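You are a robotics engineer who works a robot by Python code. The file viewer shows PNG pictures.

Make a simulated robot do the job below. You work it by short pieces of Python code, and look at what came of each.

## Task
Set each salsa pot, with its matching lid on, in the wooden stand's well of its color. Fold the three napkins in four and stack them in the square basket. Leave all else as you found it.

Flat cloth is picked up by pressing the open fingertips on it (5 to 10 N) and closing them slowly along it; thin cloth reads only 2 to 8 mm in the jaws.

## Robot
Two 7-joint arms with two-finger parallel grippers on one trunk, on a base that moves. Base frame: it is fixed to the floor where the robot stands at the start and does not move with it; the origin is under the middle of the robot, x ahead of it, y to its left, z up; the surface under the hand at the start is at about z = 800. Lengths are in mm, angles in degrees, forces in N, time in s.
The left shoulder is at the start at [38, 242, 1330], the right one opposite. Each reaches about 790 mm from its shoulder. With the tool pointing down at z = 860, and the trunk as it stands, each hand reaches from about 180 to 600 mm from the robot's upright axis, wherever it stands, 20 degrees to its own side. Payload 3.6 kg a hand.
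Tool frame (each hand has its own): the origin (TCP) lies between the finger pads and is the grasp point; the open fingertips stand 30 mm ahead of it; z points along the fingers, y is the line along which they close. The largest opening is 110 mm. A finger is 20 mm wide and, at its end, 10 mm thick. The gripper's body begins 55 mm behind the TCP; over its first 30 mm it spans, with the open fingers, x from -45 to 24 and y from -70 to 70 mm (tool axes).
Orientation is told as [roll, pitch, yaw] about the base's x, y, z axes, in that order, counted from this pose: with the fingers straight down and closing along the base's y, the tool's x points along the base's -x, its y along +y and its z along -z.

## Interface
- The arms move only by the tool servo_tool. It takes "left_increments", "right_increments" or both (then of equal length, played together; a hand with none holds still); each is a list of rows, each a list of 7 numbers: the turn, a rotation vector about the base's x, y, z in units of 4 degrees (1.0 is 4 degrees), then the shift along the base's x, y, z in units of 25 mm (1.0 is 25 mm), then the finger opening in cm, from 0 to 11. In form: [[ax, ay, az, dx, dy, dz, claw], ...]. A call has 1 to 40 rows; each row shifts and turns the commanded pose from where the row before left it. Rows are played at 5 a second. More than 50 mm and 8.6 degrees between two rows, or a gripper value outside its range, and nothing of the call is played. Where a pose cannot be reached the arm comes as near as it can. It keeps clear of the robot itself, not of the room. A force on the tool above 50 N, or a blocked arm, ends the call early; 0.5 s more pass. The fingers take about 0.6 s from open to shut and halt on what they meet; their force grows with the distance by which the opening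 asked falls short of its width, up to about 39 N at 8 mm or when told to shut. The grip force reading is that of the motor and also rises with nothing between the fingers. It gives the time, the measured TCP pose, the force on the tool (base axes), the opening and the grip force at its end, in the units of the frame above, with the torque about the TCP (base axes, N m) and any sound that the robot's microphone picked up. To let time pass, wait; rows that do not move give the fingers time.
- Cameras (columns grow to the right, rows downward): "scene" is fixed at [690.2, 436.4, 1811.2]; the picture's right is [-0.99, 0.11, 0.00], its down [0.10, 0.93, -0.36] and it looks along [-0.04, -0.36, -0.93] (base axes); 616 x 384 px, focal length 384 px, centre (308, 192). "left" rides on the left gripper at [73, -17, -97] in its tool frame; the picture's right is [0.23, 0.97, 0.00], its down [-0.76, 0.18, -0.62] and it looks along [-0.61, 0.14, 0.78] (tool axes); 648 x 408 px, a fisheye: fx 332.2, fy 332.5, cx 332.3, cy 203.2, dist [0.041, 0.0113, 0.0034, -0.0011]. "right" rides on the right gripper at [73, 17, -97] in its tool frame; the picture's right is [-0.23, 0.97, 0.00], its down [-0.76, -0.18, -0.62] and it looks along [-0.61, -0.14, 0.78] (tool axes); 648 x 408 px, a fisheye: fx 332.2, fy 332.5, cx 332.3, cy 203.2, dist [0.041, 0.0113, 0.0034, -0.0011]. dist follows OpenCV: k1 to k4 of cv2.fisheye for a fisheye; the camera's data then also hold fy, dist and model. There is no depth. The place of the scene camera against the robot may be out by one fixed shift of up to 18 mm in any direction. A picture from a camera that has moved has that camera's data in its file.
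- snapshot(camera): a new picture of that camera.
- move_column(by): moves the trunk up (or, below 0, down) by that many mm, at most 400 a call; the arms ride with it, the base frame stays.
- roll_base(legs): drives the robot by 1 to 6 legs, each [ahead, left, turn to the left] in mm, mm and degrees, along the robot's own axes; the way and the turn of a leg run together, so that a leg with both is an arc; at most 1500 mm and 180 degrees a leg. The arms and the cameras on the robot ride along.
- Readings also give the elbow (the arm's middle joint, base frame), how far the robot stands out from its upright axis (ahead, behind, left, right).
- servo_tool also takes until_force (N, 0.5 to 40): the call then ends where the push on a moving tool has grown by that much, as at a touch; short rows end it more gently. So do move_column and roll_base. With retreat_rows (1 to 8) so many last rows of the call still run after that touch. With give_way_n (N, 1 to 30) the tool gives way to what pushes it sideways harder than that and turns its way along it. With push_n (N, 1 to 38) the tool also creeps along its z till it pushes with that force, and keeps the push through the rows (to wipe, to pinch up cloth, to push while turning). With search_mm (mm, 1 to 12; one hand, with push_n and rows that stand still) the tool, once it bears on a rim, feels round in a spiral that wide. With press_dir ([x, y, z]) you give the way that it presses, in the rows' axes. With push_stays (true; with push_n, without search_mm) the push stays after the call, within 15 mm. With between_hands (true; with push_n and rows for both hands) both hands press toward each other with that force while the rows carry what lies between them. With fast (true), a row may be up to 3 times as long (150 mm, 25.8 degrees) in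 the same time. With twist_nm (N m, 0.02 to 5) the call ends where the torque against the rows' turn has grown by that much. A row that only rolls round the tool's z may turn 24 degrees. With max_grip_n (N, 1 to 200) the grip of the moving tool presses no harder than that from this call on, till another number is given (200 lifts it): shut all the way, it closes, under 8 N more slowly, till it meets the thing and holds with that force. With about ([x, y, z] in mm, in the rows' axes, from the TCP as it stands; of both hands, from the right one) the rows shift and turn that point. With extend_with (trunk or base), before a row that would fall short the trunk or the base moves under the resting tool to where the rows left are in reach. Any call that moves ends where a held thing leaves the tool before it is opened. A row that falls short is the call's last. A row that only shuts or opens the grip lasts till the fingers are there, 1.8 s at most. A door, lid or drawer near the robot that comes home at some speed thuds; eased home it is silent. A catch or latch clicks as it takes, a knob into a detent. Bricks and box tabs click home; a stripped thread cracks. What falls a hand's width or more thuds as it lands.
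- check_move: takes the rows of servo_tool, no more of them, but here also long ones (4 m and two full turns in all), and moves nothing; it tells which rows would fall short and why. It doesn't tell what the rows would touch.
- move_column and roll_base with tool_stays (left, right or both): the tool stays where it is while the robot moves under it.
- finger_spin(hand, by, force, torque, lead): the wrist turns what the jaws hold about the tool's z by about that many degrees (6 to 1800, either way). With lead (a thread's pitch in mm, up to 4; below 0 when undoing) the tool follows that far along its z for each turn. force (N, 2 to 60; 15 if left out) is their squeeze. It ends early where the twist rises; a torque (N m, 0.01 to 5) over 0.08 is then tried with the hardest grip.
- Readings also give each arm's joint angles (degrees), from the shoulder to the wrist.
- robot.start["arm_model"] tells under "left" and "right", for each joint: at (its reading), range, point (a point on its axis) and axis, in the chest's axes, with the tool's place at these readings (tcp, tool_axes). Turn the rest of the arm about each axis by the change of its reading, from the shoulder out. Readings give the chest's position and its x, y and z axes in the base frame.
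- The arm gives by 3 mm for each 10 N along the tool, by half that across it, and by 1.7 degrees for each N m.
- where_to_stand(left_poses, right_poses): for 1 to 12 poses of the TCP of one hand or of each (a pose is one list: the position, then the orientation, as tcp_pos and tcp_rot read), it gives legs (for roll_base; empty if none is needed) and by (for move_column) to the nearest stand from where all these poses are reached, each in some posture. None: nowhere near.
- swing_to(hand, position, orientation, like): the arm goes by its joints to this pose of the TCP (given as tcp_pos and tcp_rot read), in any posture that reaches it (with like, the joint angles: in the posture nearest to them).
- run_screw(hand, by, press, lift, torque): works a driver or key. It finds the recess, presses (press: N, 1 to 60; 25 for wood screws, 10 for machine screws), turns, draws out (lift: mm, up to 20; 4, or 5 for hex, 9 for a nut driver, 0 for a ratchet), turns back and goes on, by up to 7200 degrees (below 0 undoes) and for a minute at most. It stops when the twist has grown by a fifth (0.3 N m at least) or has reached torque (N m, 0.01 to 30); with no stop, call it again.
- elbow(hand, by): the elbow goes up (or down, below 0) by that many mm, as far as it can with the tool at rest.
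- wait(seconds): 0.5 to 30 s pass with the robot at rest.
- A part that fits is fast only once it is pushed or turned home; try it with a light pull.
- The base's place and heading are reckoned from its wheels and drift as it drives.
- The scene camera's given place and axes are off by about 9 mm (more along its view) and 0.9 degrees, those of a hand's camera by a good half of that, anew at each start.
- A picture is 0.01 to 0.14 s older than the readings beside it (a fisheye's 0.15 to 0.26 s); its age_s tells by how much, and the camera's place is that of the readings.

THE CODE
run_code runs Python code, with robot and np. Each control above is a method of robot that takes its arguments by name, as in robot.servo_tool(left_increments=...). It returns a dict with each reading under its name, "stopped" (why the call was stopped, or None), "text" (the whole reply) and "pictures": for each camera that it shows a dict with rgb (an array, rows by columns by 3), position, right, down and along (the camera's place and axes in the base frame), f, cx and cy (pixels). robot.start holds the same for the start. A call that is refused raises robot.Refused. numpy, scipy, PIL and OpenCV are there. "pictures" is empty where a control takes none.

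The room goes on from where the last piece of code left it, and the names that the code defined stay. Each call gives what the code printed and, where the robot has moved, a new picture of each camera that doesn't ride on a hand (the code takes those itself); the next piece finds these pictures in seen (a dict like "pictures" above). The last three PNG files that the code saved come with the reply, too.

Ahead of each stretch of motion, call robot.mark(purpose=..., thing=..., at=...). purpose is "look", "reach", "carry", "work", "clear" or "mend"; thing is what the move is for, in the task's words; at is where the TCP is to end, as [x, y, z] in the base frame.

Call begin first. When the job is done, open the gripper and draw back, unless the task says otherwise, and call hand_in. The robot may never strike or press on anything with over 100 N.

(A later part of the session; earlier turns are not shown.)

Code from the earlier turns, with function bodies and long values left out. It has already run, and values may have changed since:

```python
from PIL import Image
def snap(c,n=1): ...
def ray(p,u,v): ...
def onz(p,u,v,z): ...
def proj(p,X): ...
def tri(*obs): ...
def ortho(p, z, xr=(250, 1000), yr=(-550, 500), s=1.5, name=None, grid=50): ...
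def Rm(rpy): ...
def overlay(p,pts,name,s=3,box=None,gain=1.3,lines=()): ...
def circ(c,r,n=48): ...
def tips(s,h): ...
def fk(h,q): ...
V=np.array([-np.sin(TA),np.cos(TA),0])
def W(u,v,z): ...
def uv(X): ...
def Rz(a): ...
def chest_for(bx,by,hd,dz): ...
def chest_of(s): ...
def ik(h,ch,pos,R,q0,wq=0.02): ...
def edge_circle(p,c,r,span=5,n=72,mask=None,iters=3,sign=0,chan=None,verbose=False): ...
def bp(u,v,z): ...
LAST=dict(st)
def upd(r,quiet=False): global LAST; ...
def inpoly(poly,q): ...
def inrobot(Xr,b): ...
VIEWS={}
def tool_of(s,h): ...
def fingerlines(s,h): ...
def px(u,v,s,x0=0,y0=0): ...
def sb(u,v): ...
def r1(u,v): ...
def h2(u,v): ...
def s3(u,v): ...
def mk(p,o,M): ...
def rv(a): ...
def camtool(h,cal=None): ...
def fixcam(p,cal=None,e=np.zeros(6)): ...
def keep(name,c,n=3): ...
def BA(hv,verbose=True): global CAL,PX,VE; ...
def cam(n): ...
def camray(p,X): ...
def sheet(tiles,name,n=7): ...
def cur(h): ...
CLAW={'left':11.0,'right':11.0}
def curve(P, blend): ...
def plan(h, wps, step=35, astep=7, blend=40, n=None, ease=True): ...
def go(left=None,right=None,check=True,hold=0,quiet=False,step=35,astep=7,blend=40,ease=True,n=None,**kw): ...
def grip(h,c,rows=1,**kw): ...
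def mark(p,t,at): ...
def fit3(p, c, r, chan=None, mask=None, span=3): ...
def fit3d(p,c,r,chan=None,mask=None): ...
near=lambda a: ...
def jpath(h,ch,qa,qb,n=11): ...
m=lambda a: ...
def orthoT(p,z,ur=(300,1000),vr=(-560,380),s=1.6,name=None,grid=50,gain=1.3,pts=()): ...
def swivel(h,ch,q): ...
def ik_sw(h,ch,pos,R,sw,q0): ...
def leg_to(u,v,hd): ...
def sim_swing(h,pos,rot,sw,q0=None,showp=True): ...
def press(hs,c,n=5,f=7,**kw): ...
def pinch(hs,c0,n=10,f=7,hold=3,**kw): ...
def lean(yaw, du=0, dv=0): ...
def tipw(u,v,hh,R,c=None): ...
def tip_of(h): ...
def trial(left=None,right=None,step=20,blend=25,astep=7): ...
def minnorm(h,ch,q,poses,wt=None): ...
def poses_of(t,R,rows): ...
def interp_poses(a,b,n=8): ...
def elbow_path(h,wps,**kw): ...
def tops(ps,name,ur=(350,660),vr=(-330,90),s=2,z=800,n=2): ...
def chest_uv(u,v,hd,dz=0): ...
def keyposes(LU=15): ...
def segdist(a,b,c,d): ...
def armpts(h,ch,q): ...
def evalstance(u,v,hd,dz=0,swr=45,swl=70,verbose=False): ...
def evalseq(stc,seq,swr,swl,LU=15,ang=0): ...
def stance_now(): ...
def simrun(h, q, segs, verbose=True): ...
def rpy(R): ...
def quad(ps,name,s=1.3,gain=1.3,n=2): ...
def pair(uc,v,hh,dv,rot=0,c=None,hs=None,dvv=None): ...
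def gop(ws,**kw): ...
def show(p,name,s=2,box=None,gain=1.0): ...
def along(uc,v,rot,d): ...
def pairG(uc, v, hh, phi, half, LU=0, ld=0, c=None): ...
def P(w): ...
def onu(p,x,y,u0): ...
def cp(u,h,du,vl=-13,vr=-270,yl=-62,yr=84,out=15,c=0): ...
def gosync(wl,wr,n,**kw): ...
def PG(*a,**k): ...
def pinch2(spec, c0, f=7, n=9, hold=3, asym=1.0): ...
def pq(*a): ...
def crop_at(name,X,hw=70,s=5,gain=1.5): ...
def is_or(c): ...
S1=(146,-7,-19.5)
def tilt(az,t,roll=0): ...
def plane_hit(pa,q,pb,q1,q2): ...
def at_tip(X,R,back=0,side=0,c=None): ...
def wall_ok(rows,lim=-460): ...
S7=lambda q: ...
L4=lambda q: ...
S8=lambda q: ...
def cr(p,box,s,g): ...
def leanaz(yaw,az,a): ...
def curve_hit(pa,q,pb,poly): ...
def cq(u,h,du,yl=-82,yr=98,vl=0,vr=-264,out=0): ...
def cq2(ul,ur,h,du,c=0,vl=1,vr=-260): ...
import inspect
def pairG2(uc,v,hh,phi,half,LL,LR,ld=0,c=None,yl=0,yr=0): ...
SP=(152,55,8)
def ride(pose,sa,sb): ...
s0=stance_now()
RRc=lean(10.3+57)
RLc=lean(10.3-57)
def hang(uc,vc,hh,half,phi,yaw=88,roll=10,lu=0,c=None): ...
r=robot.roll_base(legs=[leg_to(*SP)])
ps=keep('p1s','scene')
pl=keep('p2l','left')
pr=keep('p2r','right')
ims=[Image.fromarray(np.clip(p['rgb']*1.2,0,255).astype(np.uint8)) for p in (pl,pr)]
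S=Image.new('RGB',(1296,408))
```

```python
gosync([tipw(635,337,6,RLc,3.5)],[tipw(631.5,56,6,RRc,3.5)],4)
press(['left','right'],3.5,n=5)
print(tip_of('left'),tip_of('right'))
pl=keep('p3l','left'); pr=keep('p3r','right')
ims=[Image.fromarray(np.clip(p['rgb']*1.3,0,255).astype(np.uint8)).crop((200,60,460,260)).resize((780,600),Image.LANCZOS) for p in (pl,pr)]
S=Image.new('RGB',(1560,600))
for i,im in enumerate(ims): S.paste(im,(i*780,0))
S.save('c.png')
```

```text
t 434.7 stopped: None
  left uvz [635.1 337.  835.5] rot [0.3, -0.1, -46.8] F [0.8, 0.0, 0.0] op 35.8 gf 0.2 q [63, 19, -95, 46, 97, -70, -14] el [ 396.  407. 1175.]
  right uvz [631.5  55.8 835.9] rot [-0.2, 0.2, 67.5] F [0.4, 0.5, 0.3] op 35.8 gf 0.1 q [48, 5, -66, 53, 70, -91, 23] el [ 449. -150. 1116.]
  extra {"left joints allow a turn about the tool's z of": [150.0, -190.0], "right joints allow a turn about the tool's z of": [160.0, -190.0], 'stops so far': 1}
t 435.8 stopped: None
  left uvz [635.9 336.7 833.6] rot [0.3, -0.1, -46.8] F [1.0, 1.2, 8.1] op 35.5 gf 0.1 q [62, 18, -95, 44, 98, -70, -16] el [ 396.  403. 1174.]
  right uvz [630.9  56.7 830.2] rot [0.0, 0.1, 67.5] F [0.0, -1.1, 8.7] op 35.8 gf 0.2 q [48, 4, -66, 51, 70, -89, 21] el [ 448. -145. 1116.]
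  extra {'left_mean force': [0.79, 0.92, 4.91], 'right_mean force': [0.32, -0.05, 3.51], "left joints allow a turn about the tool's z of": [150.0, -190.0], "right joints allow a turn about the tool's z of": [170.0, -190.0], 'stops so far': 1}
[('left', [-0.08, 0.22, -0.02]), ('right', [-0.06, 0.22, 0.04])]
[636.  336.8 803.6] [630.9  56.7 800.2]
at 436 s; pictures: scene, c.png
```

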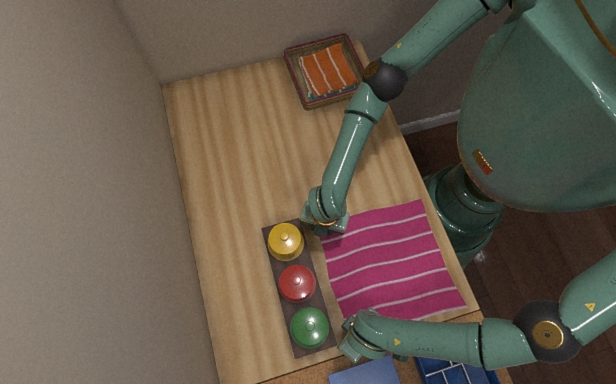

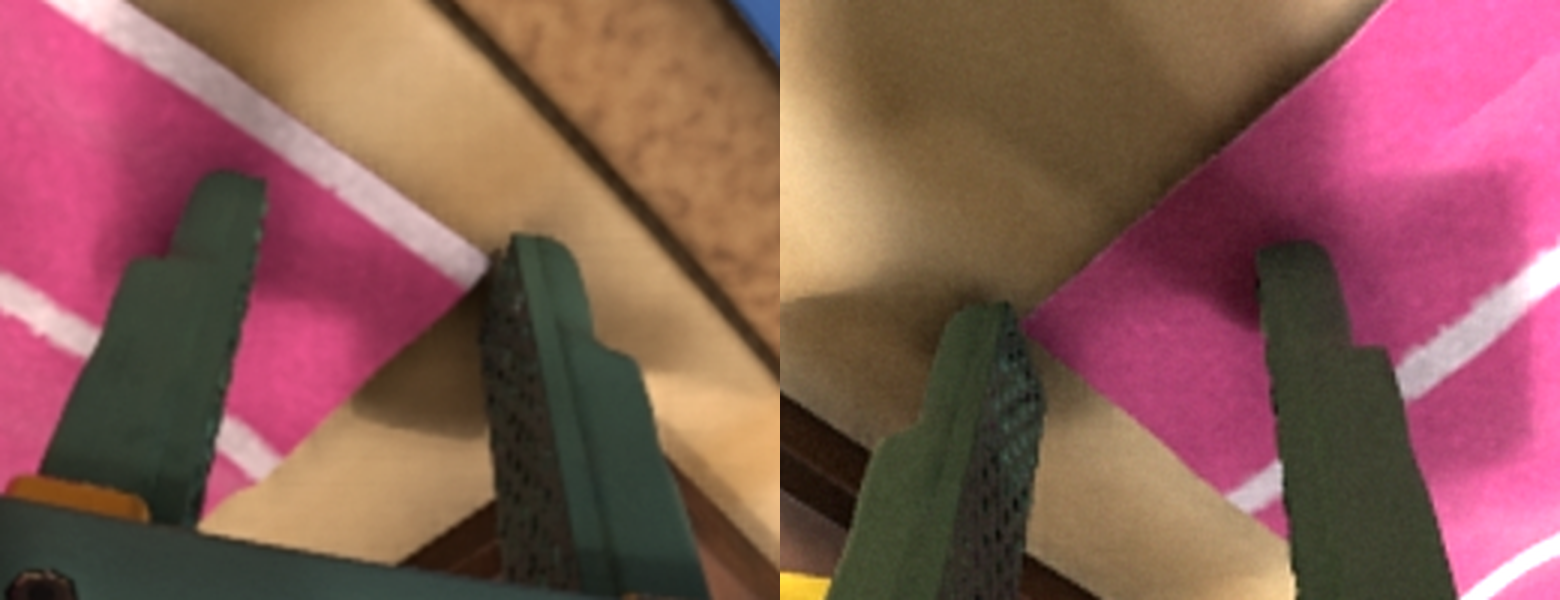

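```python
zz=np.array([0,0,1.0])
oR=-RRc[:,1]; oL=RLc[:,1]
print(uv(oR*100),uv(oL*100))
mark('work','pink napkin',cur('right')[0])
pinch2({'left':(V*0,0.6*np.cross(zz,oL)),'right':(V*0,0.6*np.cross(zz,oR))},3.5,n=7)
pl=keep('p4l','left'); pr=keep('p4r','right')
ims=[Image.fromarray(np.clip(p['rgb']*1.3,0,255).astype(np.uint8)).crop((200,60,460,260)).resize((780,600),Image.LANCZOS) for p in (pl,pr)]
S=Image.new('RGB',(1560,600))
for i,im in enumerate(ims): S.paste(im,(i*780,0))
S.save('c.png')
```

```text
[ 83.9 -54.5  -0. ] [83.9 54.5  0. ]
t 444.8 stopped: None
  left uvz [635.9 334.9 833.6] rot [-0.4, -0.3, -46.6] F [-0.6, -2.3, 7.9] op 2.2 gf 6.9 q [62, 18, -94, 44, 98, -71, -16] el [ 397.  400. 1173.]
  right uvz [630.9  57.6 830.2] rot [0.5, 0.1, 67.4] F [0.4, 1.9, 5.8] op 1.3 gf 1.1 q [48, 4, -66, 51, 70, -89, 21] el [ 448. -145. 1116.]
  extra {'left_mean force': [0.1, -1.76, 7.08], 'right_mean force': [0.11, 1.34, 6.97], "left joints allow a turn about the tool's z of": [150.0, -190.0], "right joints allow a turn about the tool's z of": [160.0, -190.0], 'stops so far': 1}
at 445 s; pictures: scene, c.png
```

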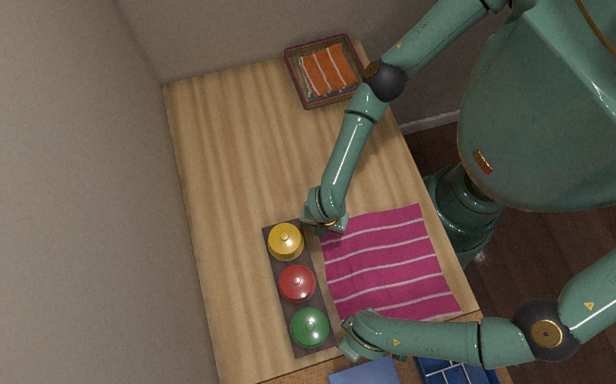

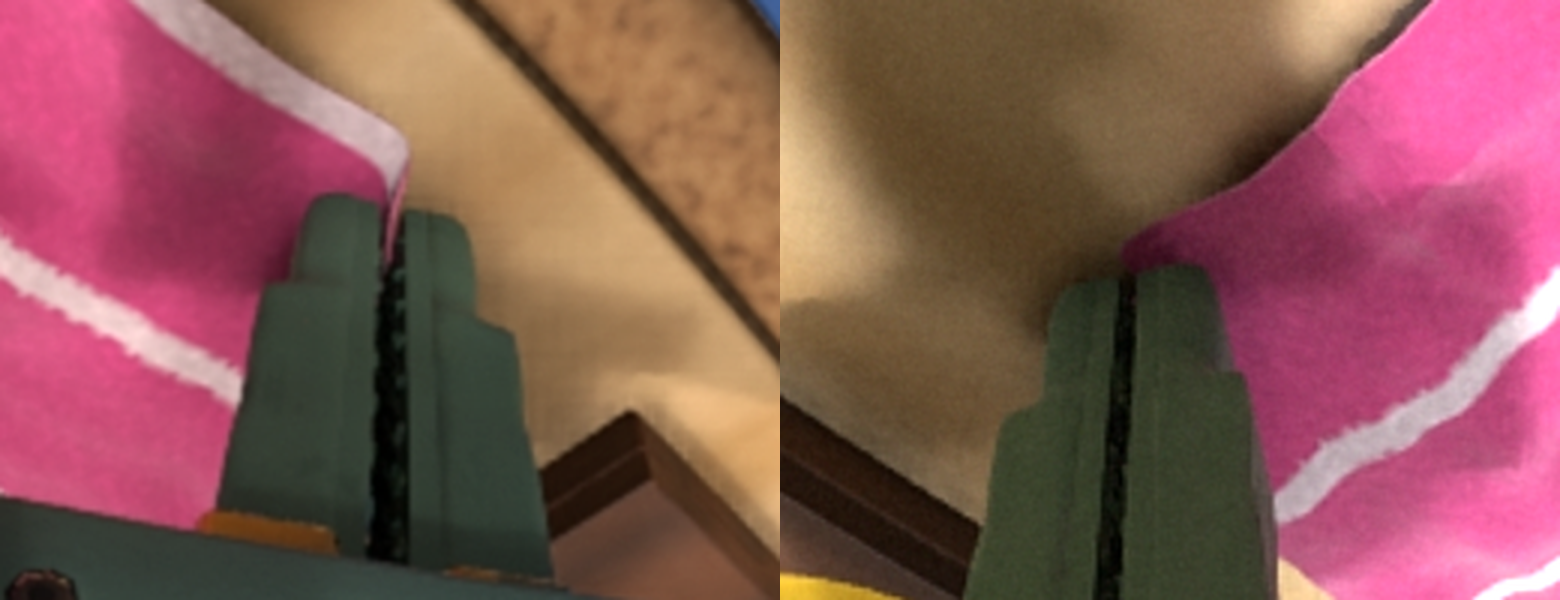

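```python
mark('carry','pink napkin',hang(570,150,322,130,12,88,10)['right'][0])
gosync([tipw(634,334,16,RLc,0)],[tipw(629,59,13,RRc,0)],3)
pl=keep('p5l','left'); pr=keep('p5r','right')
ims=[Image.fromarray(np.clip(p['rgb']*1.3,0,255).astype(np.uint8)).crop((200,60,460,260)).resize((780,600),Image.LANCZOS) for p in (pl,pr)]
S=Image.new('RGB',(1560,600))
for i,im in enumerate(ims): S.paste(im,(i*780,0))
S.save('c.png')
```

```text
t 445.9 stopped: None
  left uvz [633.8 336.1 842.7] rot [0.0, 0.2, -46.6] F [0.7, 0.3, 0.1] op 2.2 gf 6.5 q [63, 20, -95, 49, 97, -72, -12] el [ 395.  413. 1179.]
  right uvz [629.3  57.7 840.6] rot [0.0, 0.3, 67.3] F [0.6, 0.6, 0.3] op 1.0 gf 0.0 q [47, 6, -66, 55, 71, -92, 24] el [ 449. -152. 1116.]
  extra {"left joints allow a turn about the tool's z of": [160.0, -190.0], "right joints allow a turn about the tool's z of": [160.0, -190.0], 'stops so far': 1}
at 446 s; pictures: scene, c.png
```

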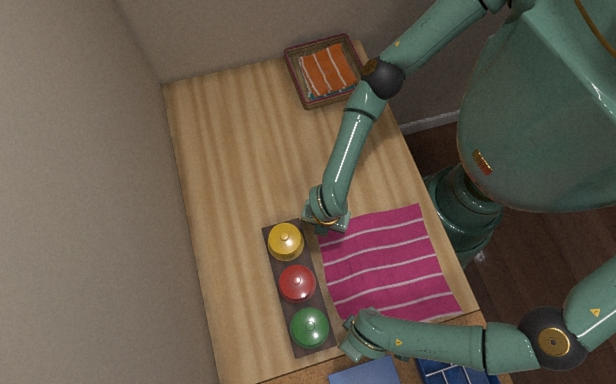

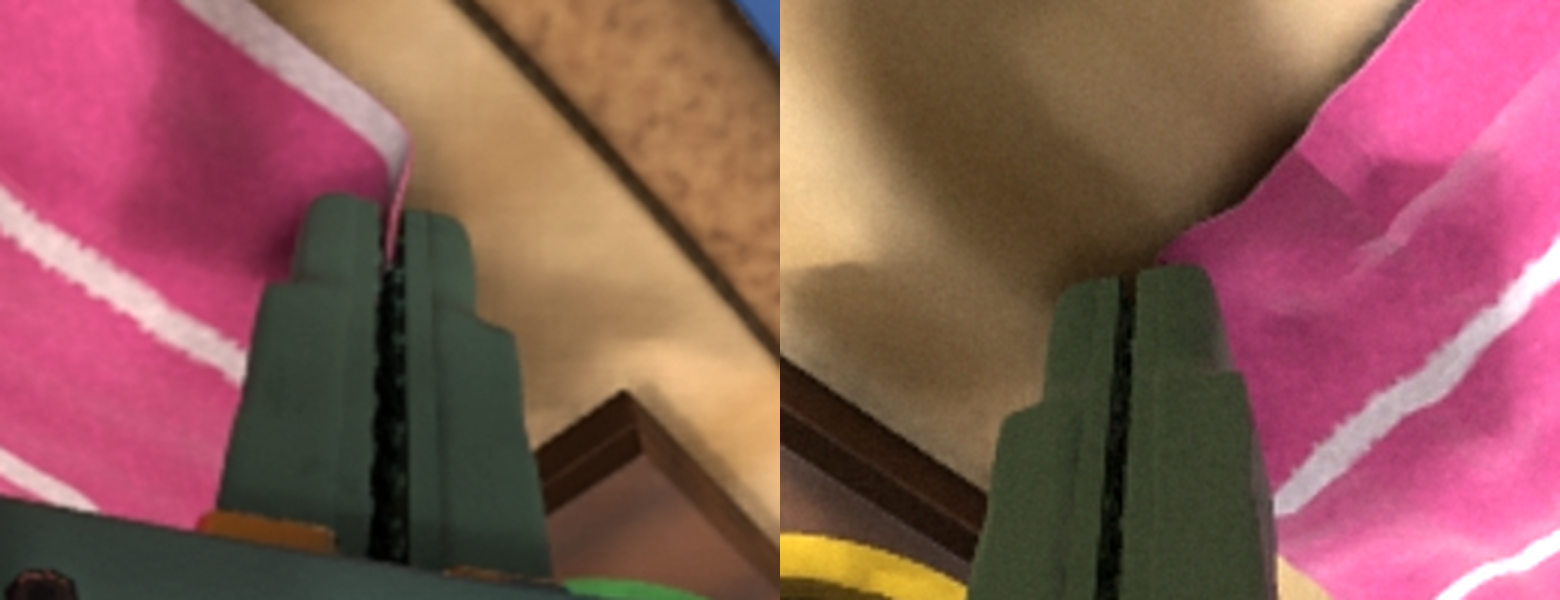

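```python
mark('mend','pink napkin',tipw(615,66,1,RRc)[0])
go(right=[tipw(617,66,14,RRc,3.5)],n=3,hold=1)
pr=keep('p6r','right'); print(tip_of('right'))
tops([pr],'b.png',ur=(560,720),vr=(-20,140),s=5,z=802,n=1)
show(pr,'c.png',s=4,box=(200,60,460,260),gain=1.3)
```

```text
t 447.0 stopped: None
  left uvz [633.8 335.8 842.5] rot [0.0, 0.2, -46.6] F [0.7, 0.4, 0.1] op 2.2 gf 5.8 q [63, 20, -95, 49, 97, -72, -12] el [ 395.  413. 1179.]
  right uvz [617.2  66.  843.4] rot [0.2, -0.2, 67.3] F [0.4, 0.3, 0.6] op 34.9 gf 0.1 q [46, 6, -66, 58, 71, -94, 27] el [ 445. -155. 1112.]
  extra {"right joints allow a turn about the tool's z of": [160.0, -200.0], 'stops so far': 1}
[617.2  66.1 813.4]
at 447 s; pictures: scene, b.png, c.png
```

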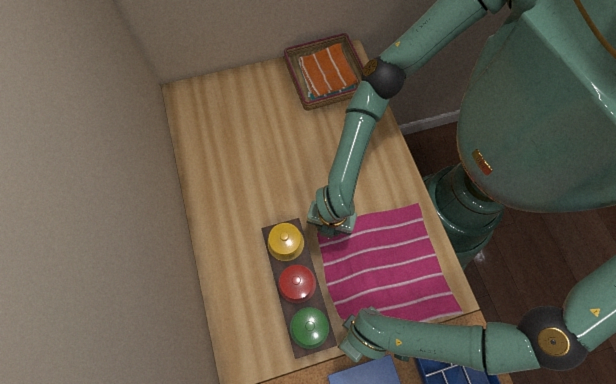

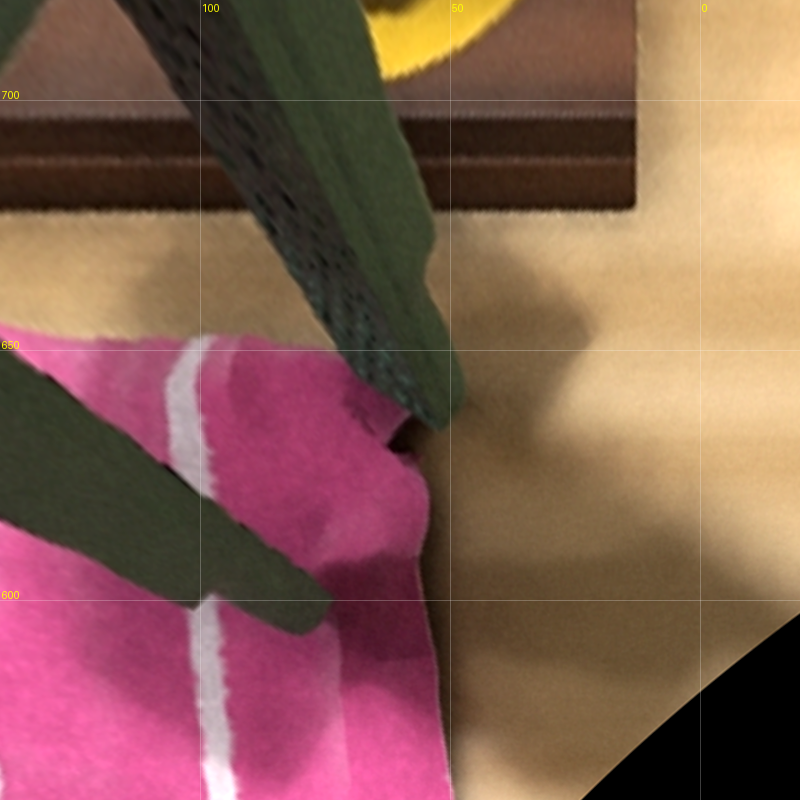

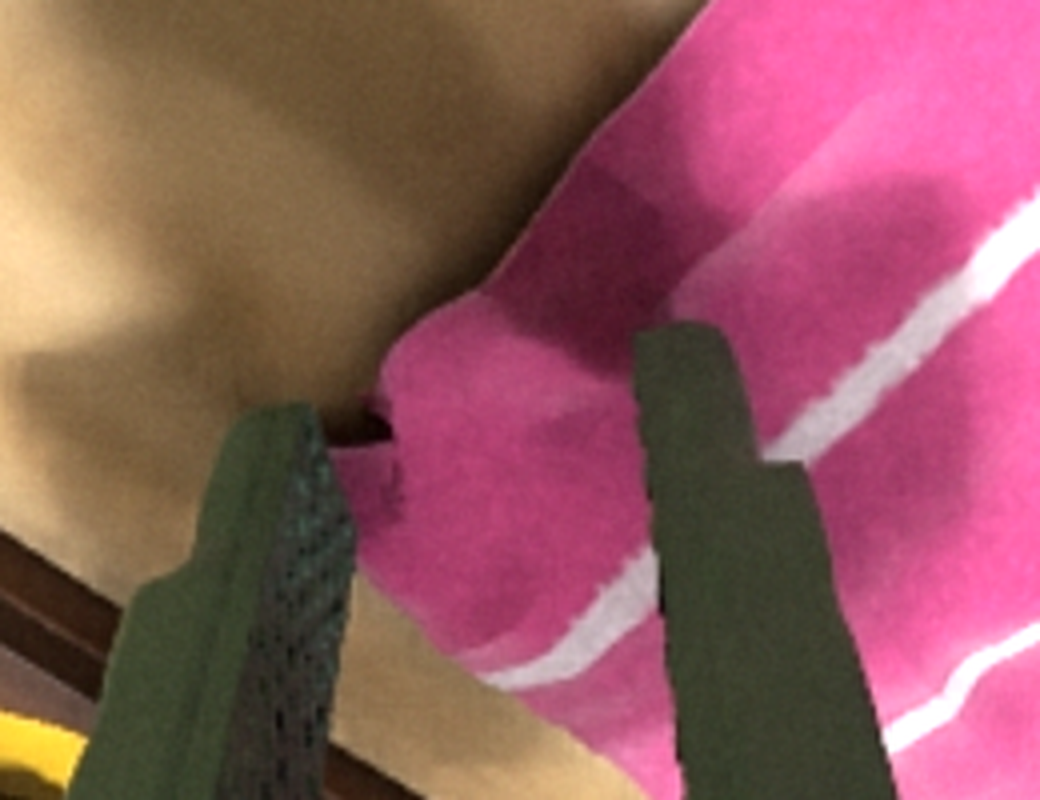

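```python
go(right=[tipw(631,60,14,RRc,4.4)],n=2,hold=1)
pr=keep('p7r','right',5); print(tip_of('right'))
tops([pr],'b.png',ur=(580,690),vr=(20,130),s=8,z=803,n=1)
show(pr,'c.png',s=7,box=(250,100,400,230),gain=1.4)
```

```text
t 447.8 stopped: None
  left uvz [633.8 335.9 842.5] rot [0.0, 0.2, -46.6] F [0.7, 0.4, -0.1] op 2.2 gf 6.0 q [63, 20, -95, 49, 97, -72, -12] el [ 395.  413. 1179.]
  right uvz [630.9  59.9 844.6] rot [0.3, -0.2, 67.3] F [0.3, 0.6, 0.4] op 43.8 gf 0.0 q [48, 6, -65, 55, 71, -93, 24] el [ 450. -152. 1117.]
  extra {"right joints allow a turn about the tool's z of": [160.0, -200.0], 'stops so far': 1}
[630.8  60.  814.6]
at 448 s; pictures: scene, b.png, c.png
```

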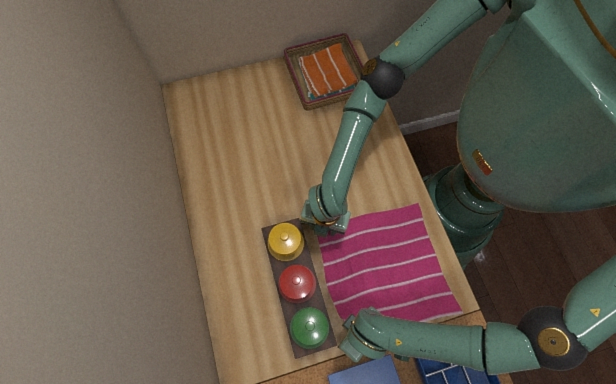

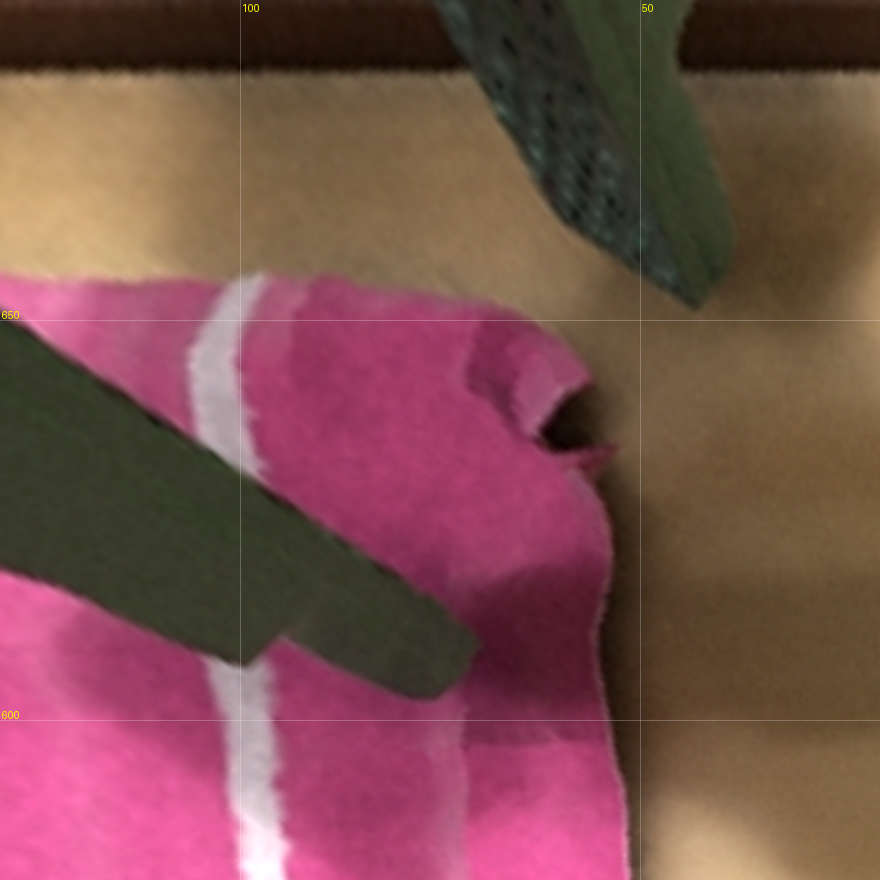

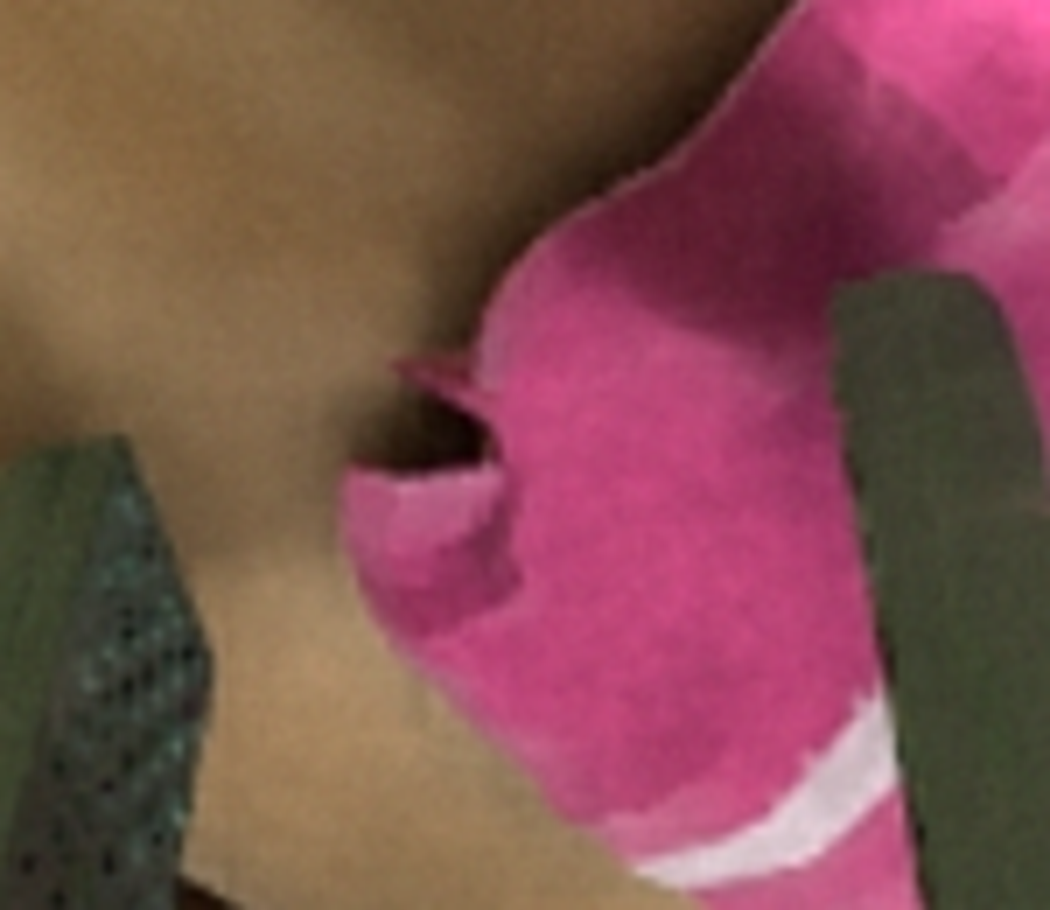

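```python
ks=('r_x','r_y','r_z','l_N','r_N','l_P','r_P','l_Q','r_Q')
ims=[Image.fromarray(np.clip(VIEWS[k]['rgb']*1.3,0,255).astype(np.uint8)).crop((190,30,470,270)).resize((560,480),Image.LANCZOS) for k in ks]
S=Image.new('RGB',(1680,1440))
for i,im in enumerate(ims): S.paste(im,((i%3)*560,(i//3)*480))
S.save('c.png')
ps=keep('p7s','scene',5); show(ps,'a.png',s=8,box=(300,190,400,270),gain=1.3)
```

```text
at 448 s; pictures: c.png, a.png
```

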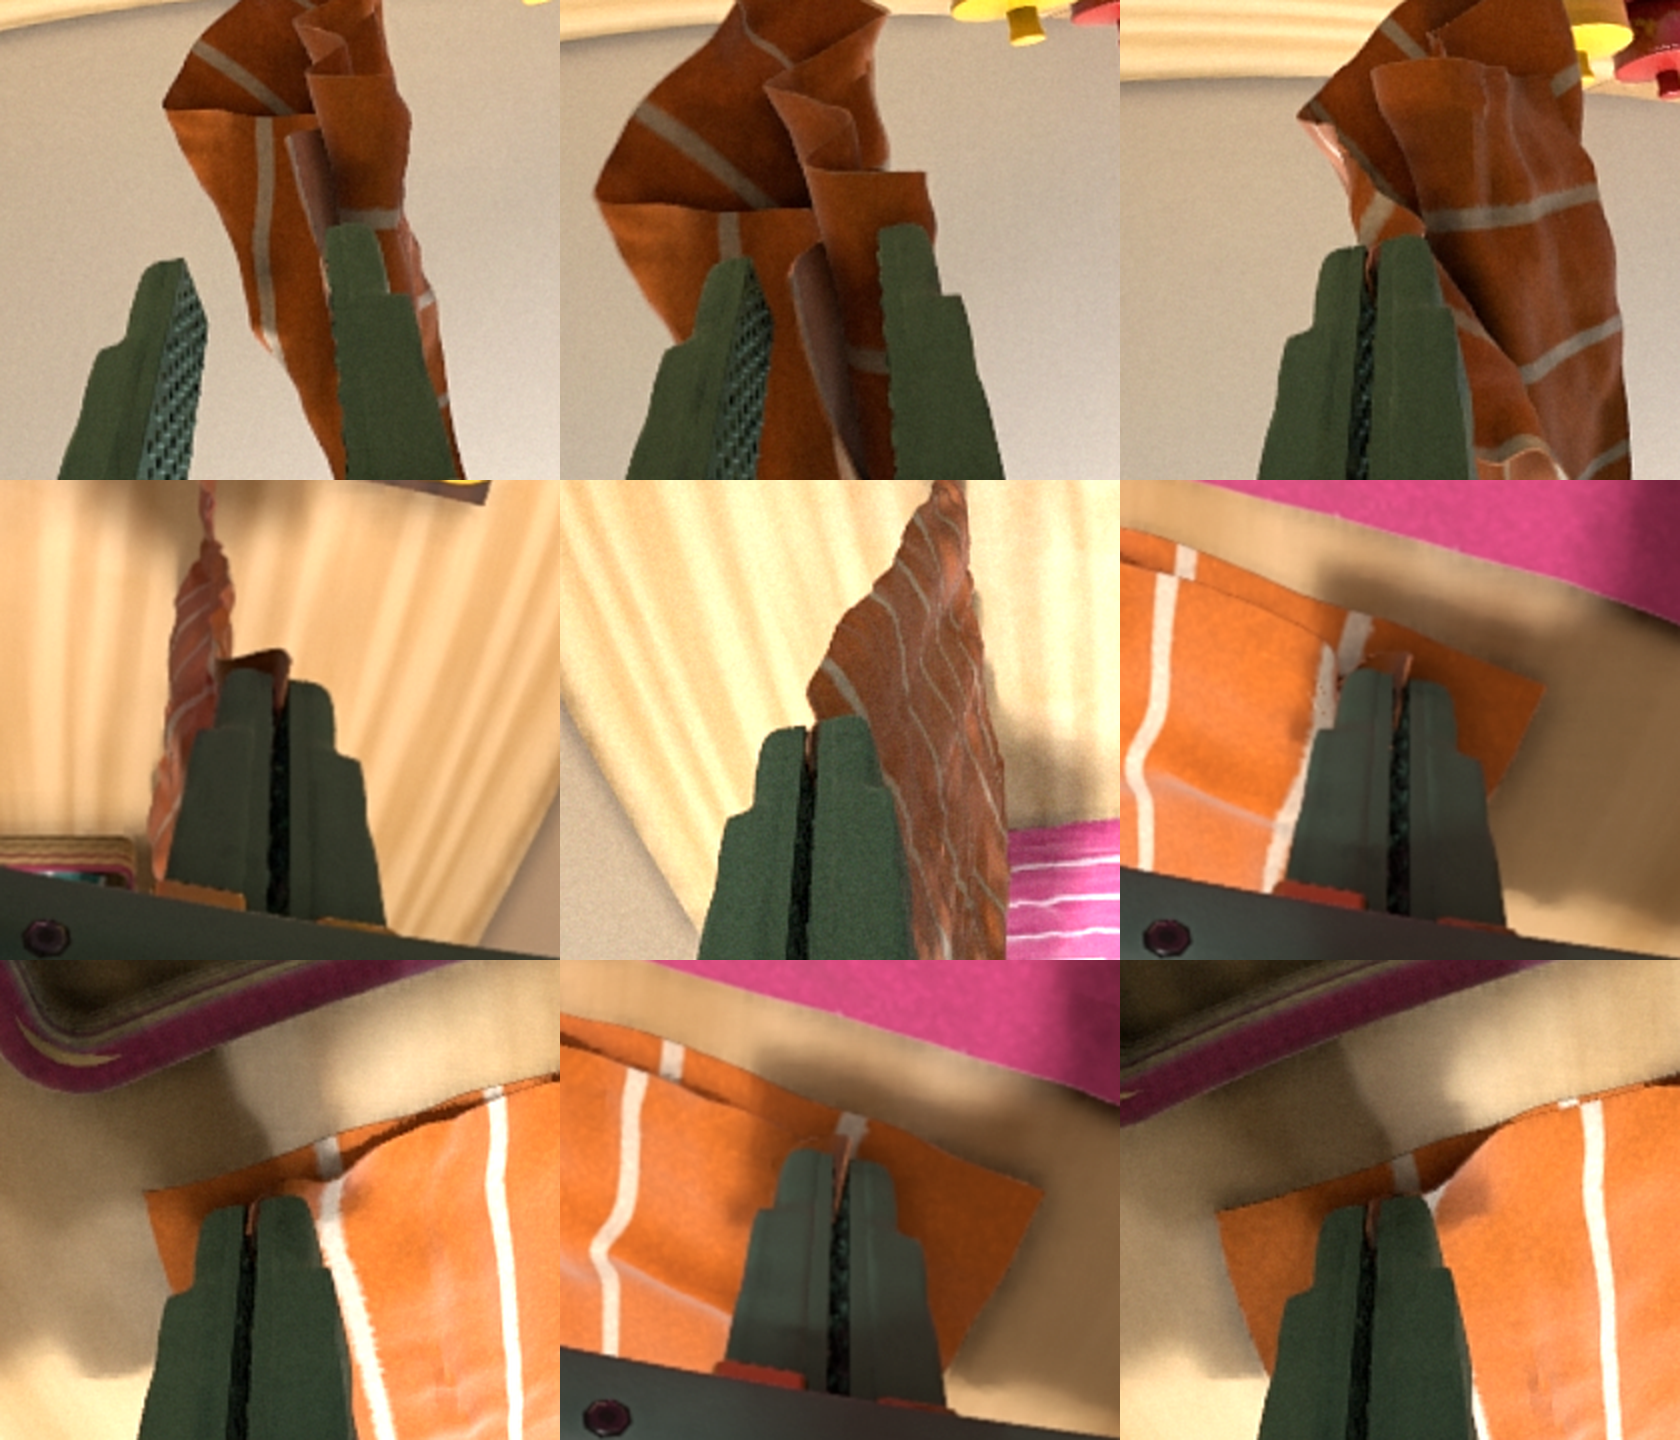

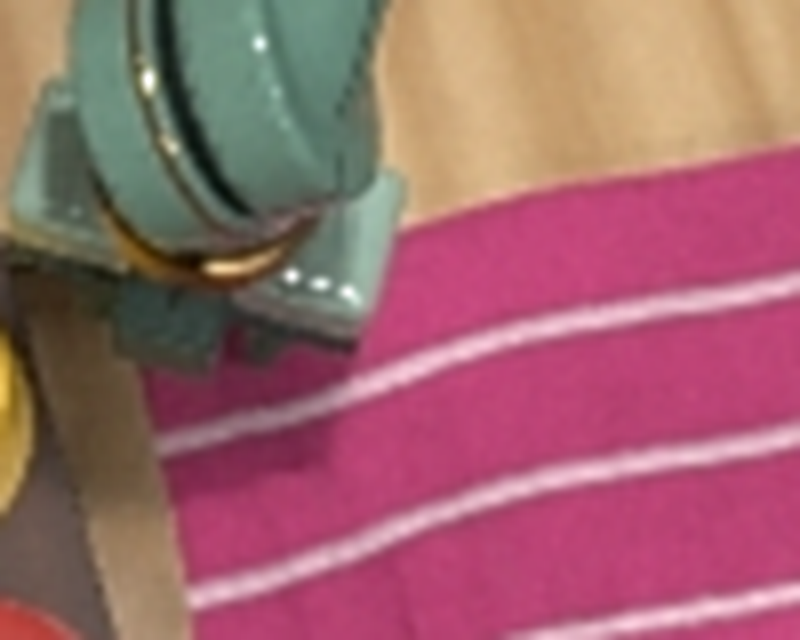

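```python
go(right=[tipw(631,63,4,RRc,3.8)],n=2)
press(['right'],3.8,n=4,f=8)
print(tip_of('right'))
pr=keep('p8r','right'); show(pr,'c.png',s=5,box=(230,80,430,240),gain=1.4)
```

```text
t 448.5 stopped: None
  left uvz [633.8 335.9 842.5] rot [0.0, 0.2, -46.6] F [0.7, 0.6, -0.1] op 2.2 gf 6.1 q [63, 20, -95, 49, 97, -72, -12] el [ 395.  412. 1179.]
  right uvz [630.9  62.4 833.5] rot [-0.3, 0.3, 67.3] F [0.4, 0.5, 0.7] op 37.8 gf 0.1 q [48, 4, -66, 51, 69, -90, 22] el [ 448. -141. 1117.]
  extra {"right joints allow a turn about the tool's z of": [160.0, -190.0], 'stops so far': 1}
t 449.6 stopped: None
  left uvz [633.4 335.7 842.5] rot [0.0, 0.2, -46.6] F [0.7, 0.5, 0.2] op 2.2 gf 6.1 q [63, 20, -95, 49, 97, -72, -12] el [ 395.  412. 1178.]
  right uvz [631.3  63.  830.4] rot [-0.1, 0.2, 67.4] F [-0.1, -0.3, 5.6] op 37.8 gf 0.1 q [48, 3, -66, 50, 69, -89, 21] el [ 448. -138. 1117.]
  extra {'left_mean force': [0.73, 0.46, 0.05], 'right_mean force': [0.32, -0.67, 5.34], "right joints allow a turn about the tool's z of": [160.0, -190.0], 'stops so far': 1}
[('right', [-0.05, 0.16, 0.03])]
[631.3  62.9 800.4]
at 450 s; pictures: scene, c.png
```

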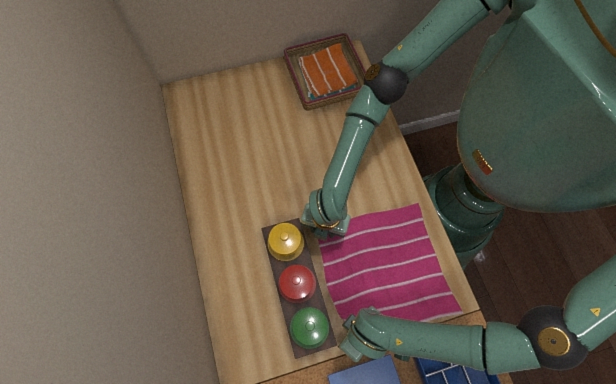

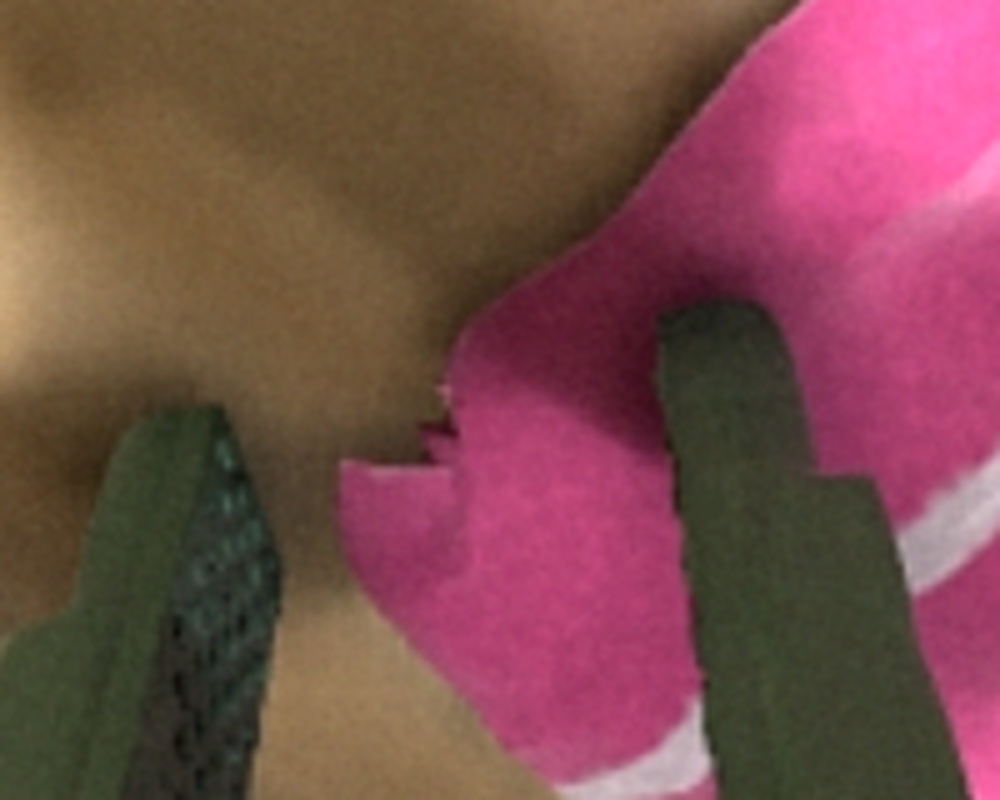

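```python
o_=np.array([0.839,-0.545]); l_=np.array([0.545,0.839])
c_=np.array([631.3,62.9])-7.5*o_+2.5*l_
go(right=[tipw(631.3,62.9,9,RRc,3.8),tipw(*c_,9,RRc,1.8),tipw(*c_,4,RRc,1.8)],n=6,blend=3)
press(['right'],1.8,n=4,f=7)
pr=keep('p9r','right'); show(pr,'b.png',s=5,box=(230,80,430,240),gain=1.4); print(tip_of('right'))
```

```text
t 451.1 stopped: None
  left uvz [633.8 335.9 842.5] rot [0.0, 0.2, -46.6] F [0.7, 0.6, 0.1] op 2.2 gf 6.0 q [63, 20, -95, 49, 97, -72, -12] el [ 395.  413. 1179.]
  right uvz [626.1  69.5 831.2] rot [-0.4, 0.2, 66.9] F [0.5, 0.5, 0.3] op 18.9 gf 0.1 q [47, 3, -66, 51, 69, -90, 23] el [ 446. -136. 1115.]
  extra {"right joints allow a turn about the tool's z of": [160.0, -190.0], 'stops so far': 1}
t 452.3 stopped: None
  left uvz [633.3 335.7 842.6] rot [0.0, 0.2, -46.6] F [0.8, 0.4, 0.0] op 2.2 gf 6.4 q [63, 20, -95, 49, 97, -72, -12] el [ 395.  412. 1179.]
  right uvz [626.6  70.  830.3] rot [-0.2, 0.0, 67.0] F [0.3, -0.2, 6.6] op 18.2 gf 0.0 q [47, 2, -66, 50, 69, -90, 22] el [ 446. -135. 1115.]
  extra {'left_mean force': [0.66, 0.46, 0.03], 'right_mean force': [0.08, -0.25, 5.82], "right joints allow a turn about the tool's z of": [160.0, -190.0], 'stops so far': 1}
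[('right', [-0.08, 0.11, 0.01])]
[626.7  69.9 800.3]
at 452 s; pictures: scene, b.png
```

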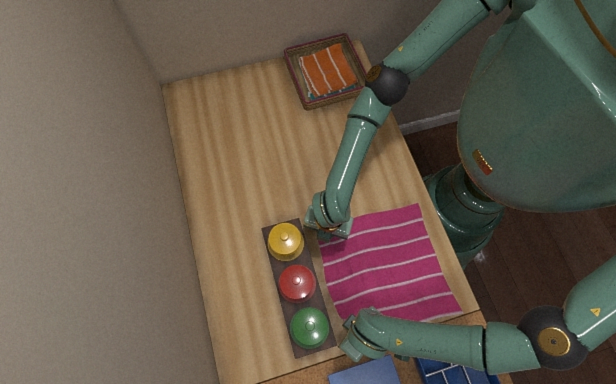

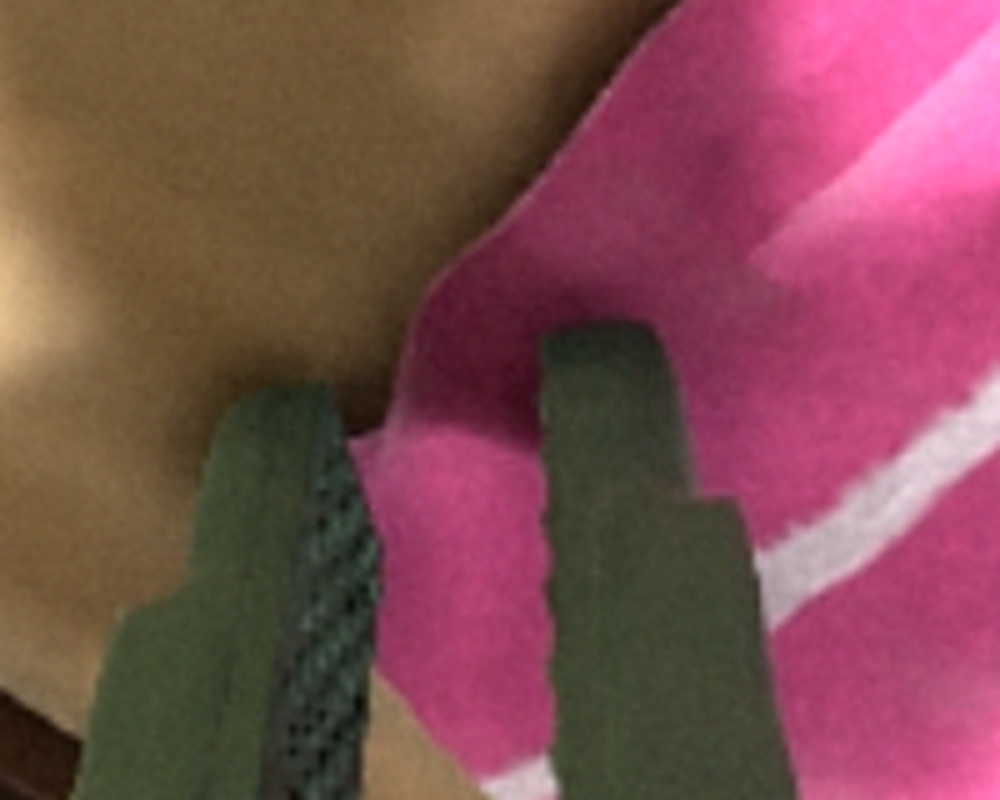

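```python
cs=[2.2,2.6,3.0,3.4,3.8,3.8]
r=robot.servo_tool(right_increments=[[0,0,0,0,0,0,c] for c in cs],push_n=6); CLAW['right']=3.8; upd(r); print(r['right_wrist_torque'])
pr=keep('p10r','right'); show(pr,'b.png',s=5,box=(230,80,430,240),gain=1.4); print(tip_of('right'))
```

```text
t 453.7 stopped: None
  left uvz [633.5 335.7 842.6] rot [0.0, 0.2, -46.6] F [0.8, 0.4, 0.1] op 2.2 gf 6.3 q [63, 20, -95, 49, 97, -72, -12] el [ 395.  412. 1179.]
  right uvz [626.8  69.8 830.4] rot [-0.3, -0.1, 67.1] F [1.9, 0.6, 6.2] op 37.8 gf 0.0 q [47, 3, -66, 51, 68, -90, 23] el [ 446. -137. 1115.]
  extra {'left_mean force': [0.64, 0.48, 0.0], 'right_mean force': [1.42, 0.17, 6.3], "right joints allow a turn about the tool's z of": [160.0, -190.0], 'stops so far': 1}
[-0.03, 0.15, 0.01]
[626.9  69.7 800.4]
at 454 s; pictures: scene, b.png
```

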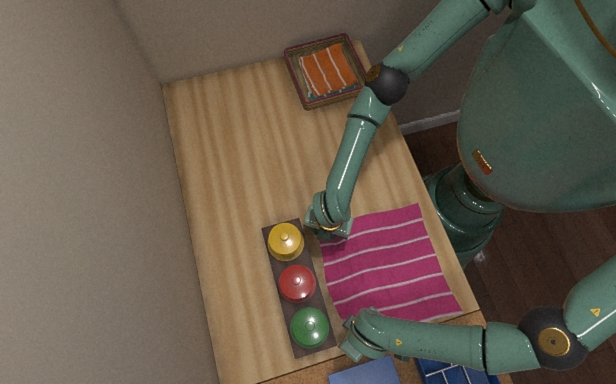

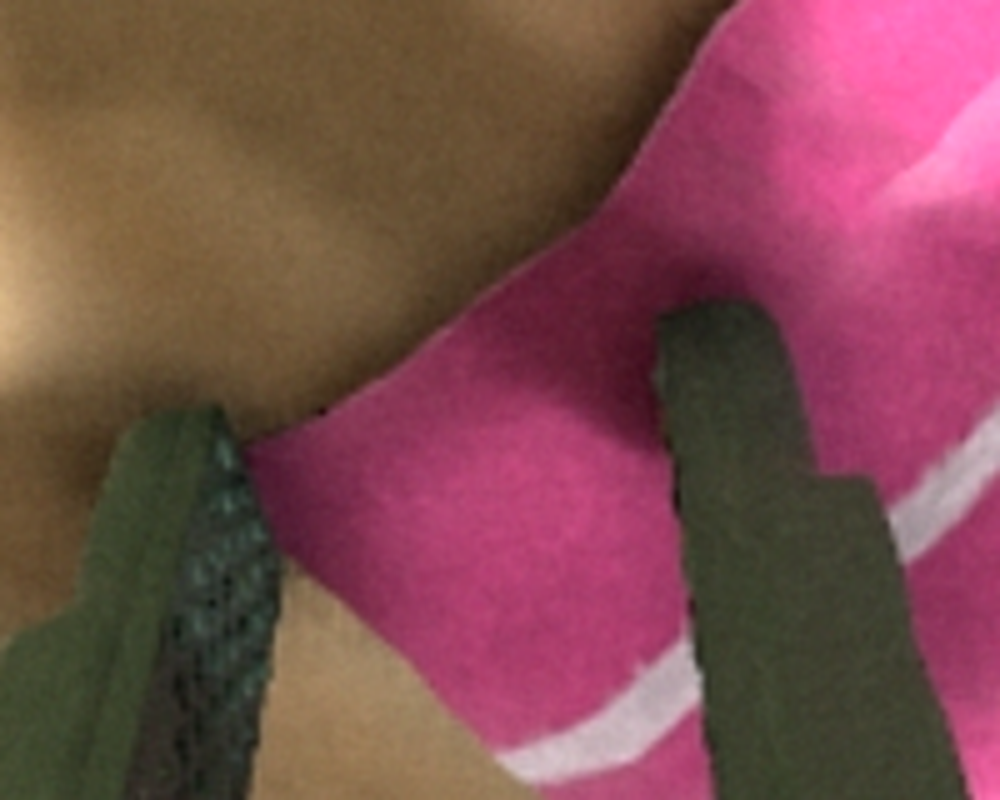

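```python
mark('work','pink napkin',cur('right')[0])
pinch(['right'],3.8,n=6,f=8,hold=3)
pr=keep('p11r','right'); show(pr,'b.png',s=5,box=(230,80,430,240),gain=1.4); print(tip_of('right'))
```

```text
t 456.9 stopped: None
  left uvz [633.2 335.8 842.8] rot [0.1, 0.2, -46.6] F [0.6, 0.5, 0.1] op 2.2 gf 6.0 q [63, 20, -95, 49, 97, -72, -12] el [ 395.  412. 1179.]
  right uvz [626.8  70.5 830.2] rot [0.0, 0.1, 67.2] F [-1.1, -1.2, 8.9] op 1.6 gf 38.6 q [47, 2, -66, 50, 69, -90, 22] el [ 446. -134. 1116.]
  extra {'left_mean force': [0.64, 0.38, 0.02], 'right_mean force': [-0.57, 0.0, 8.1], "right joints allow a turn about the tool's z of": [160.0, -190.0], 'stops so far': 1}
[626.8  70.4 800.2]
at 457 s; pictures: scene, b.png
```

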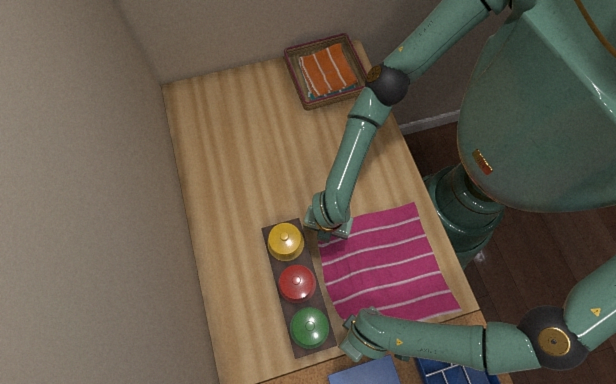

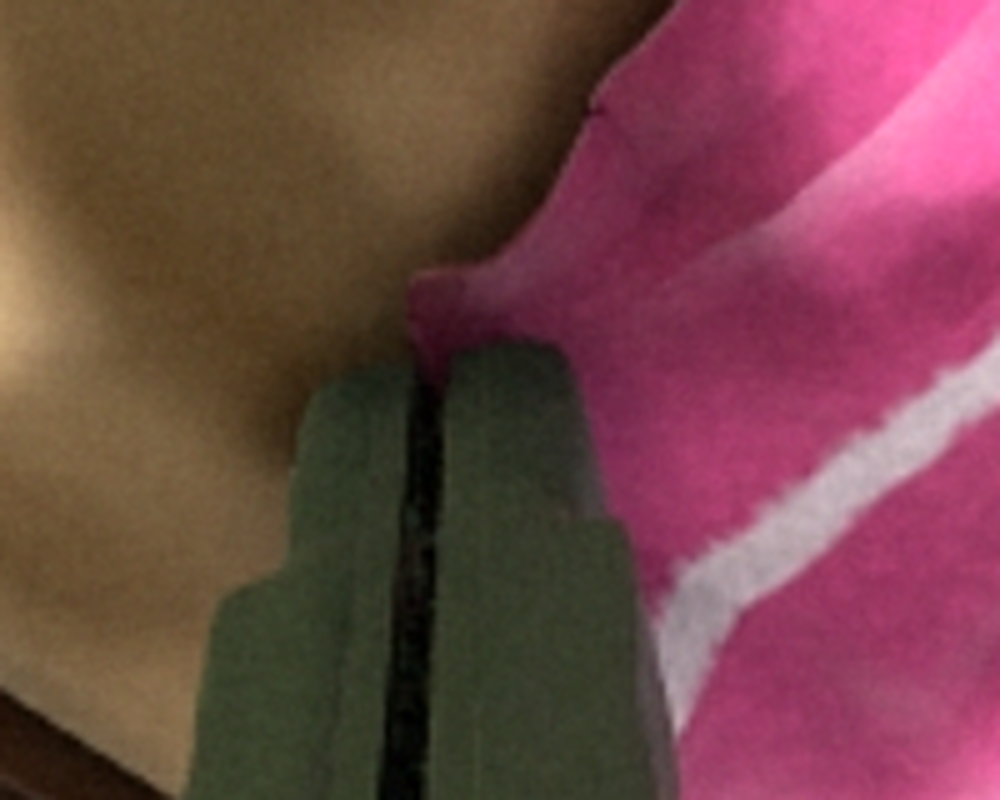

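```python
H0=hang(626,203,35,131.5,-1,60,0,0,0); H1=hang(605,197,115,130.5,1,70,3,0,0); H2=hang(566,160,322,130,12,88,10,0,0)
mark('carry','pink napkin',H2['right'][0])
gosync([H[ 'left'] for H in (H0,H1,H2)],[H['right'] for H in (H0,H1,H2)],16)
print(tip_of('left'),tip_of('right'))
pl=keep('p12l','left'); pr=keep('p12r','right'); ps=keep('p12s','scene')
show(pl,'a.png',s=2,gain=1.2); show(pr,'b.png',s=2,gain=1.2)
```

```text
t 460.7 stopped: None
  left uvz [ 538.4  291.7 1151.8] rot [-0.3, -9.6, -65.7] F [0.9, 0.3, -0.1] op 2.2 gf 6.1 q [95, 48, -90, 112, 125, -98, 8] el [ 341.  542. 1336.]
  right uvz [ 593.7   26.7 1149.5] rot [0.0, -9.9, 110.0] F [0.3, 0.6, 0.5] op 1.3 gf 39.0 q [70, 28, -60, 104, 125, -130, 26] el [ 510. -261. 1233.]
  extra {"left joints allow a turn about the tool's z of": [220.0, -190.0], "right joints allow a turn about the tool's z of": [200.0, -220.0], 'stops so far': 1}
[ 539.5  286.8 1122.2] [ 592.9   31.8 1119.9]
at 462 s; pictures: scene, a.png, b.png
```

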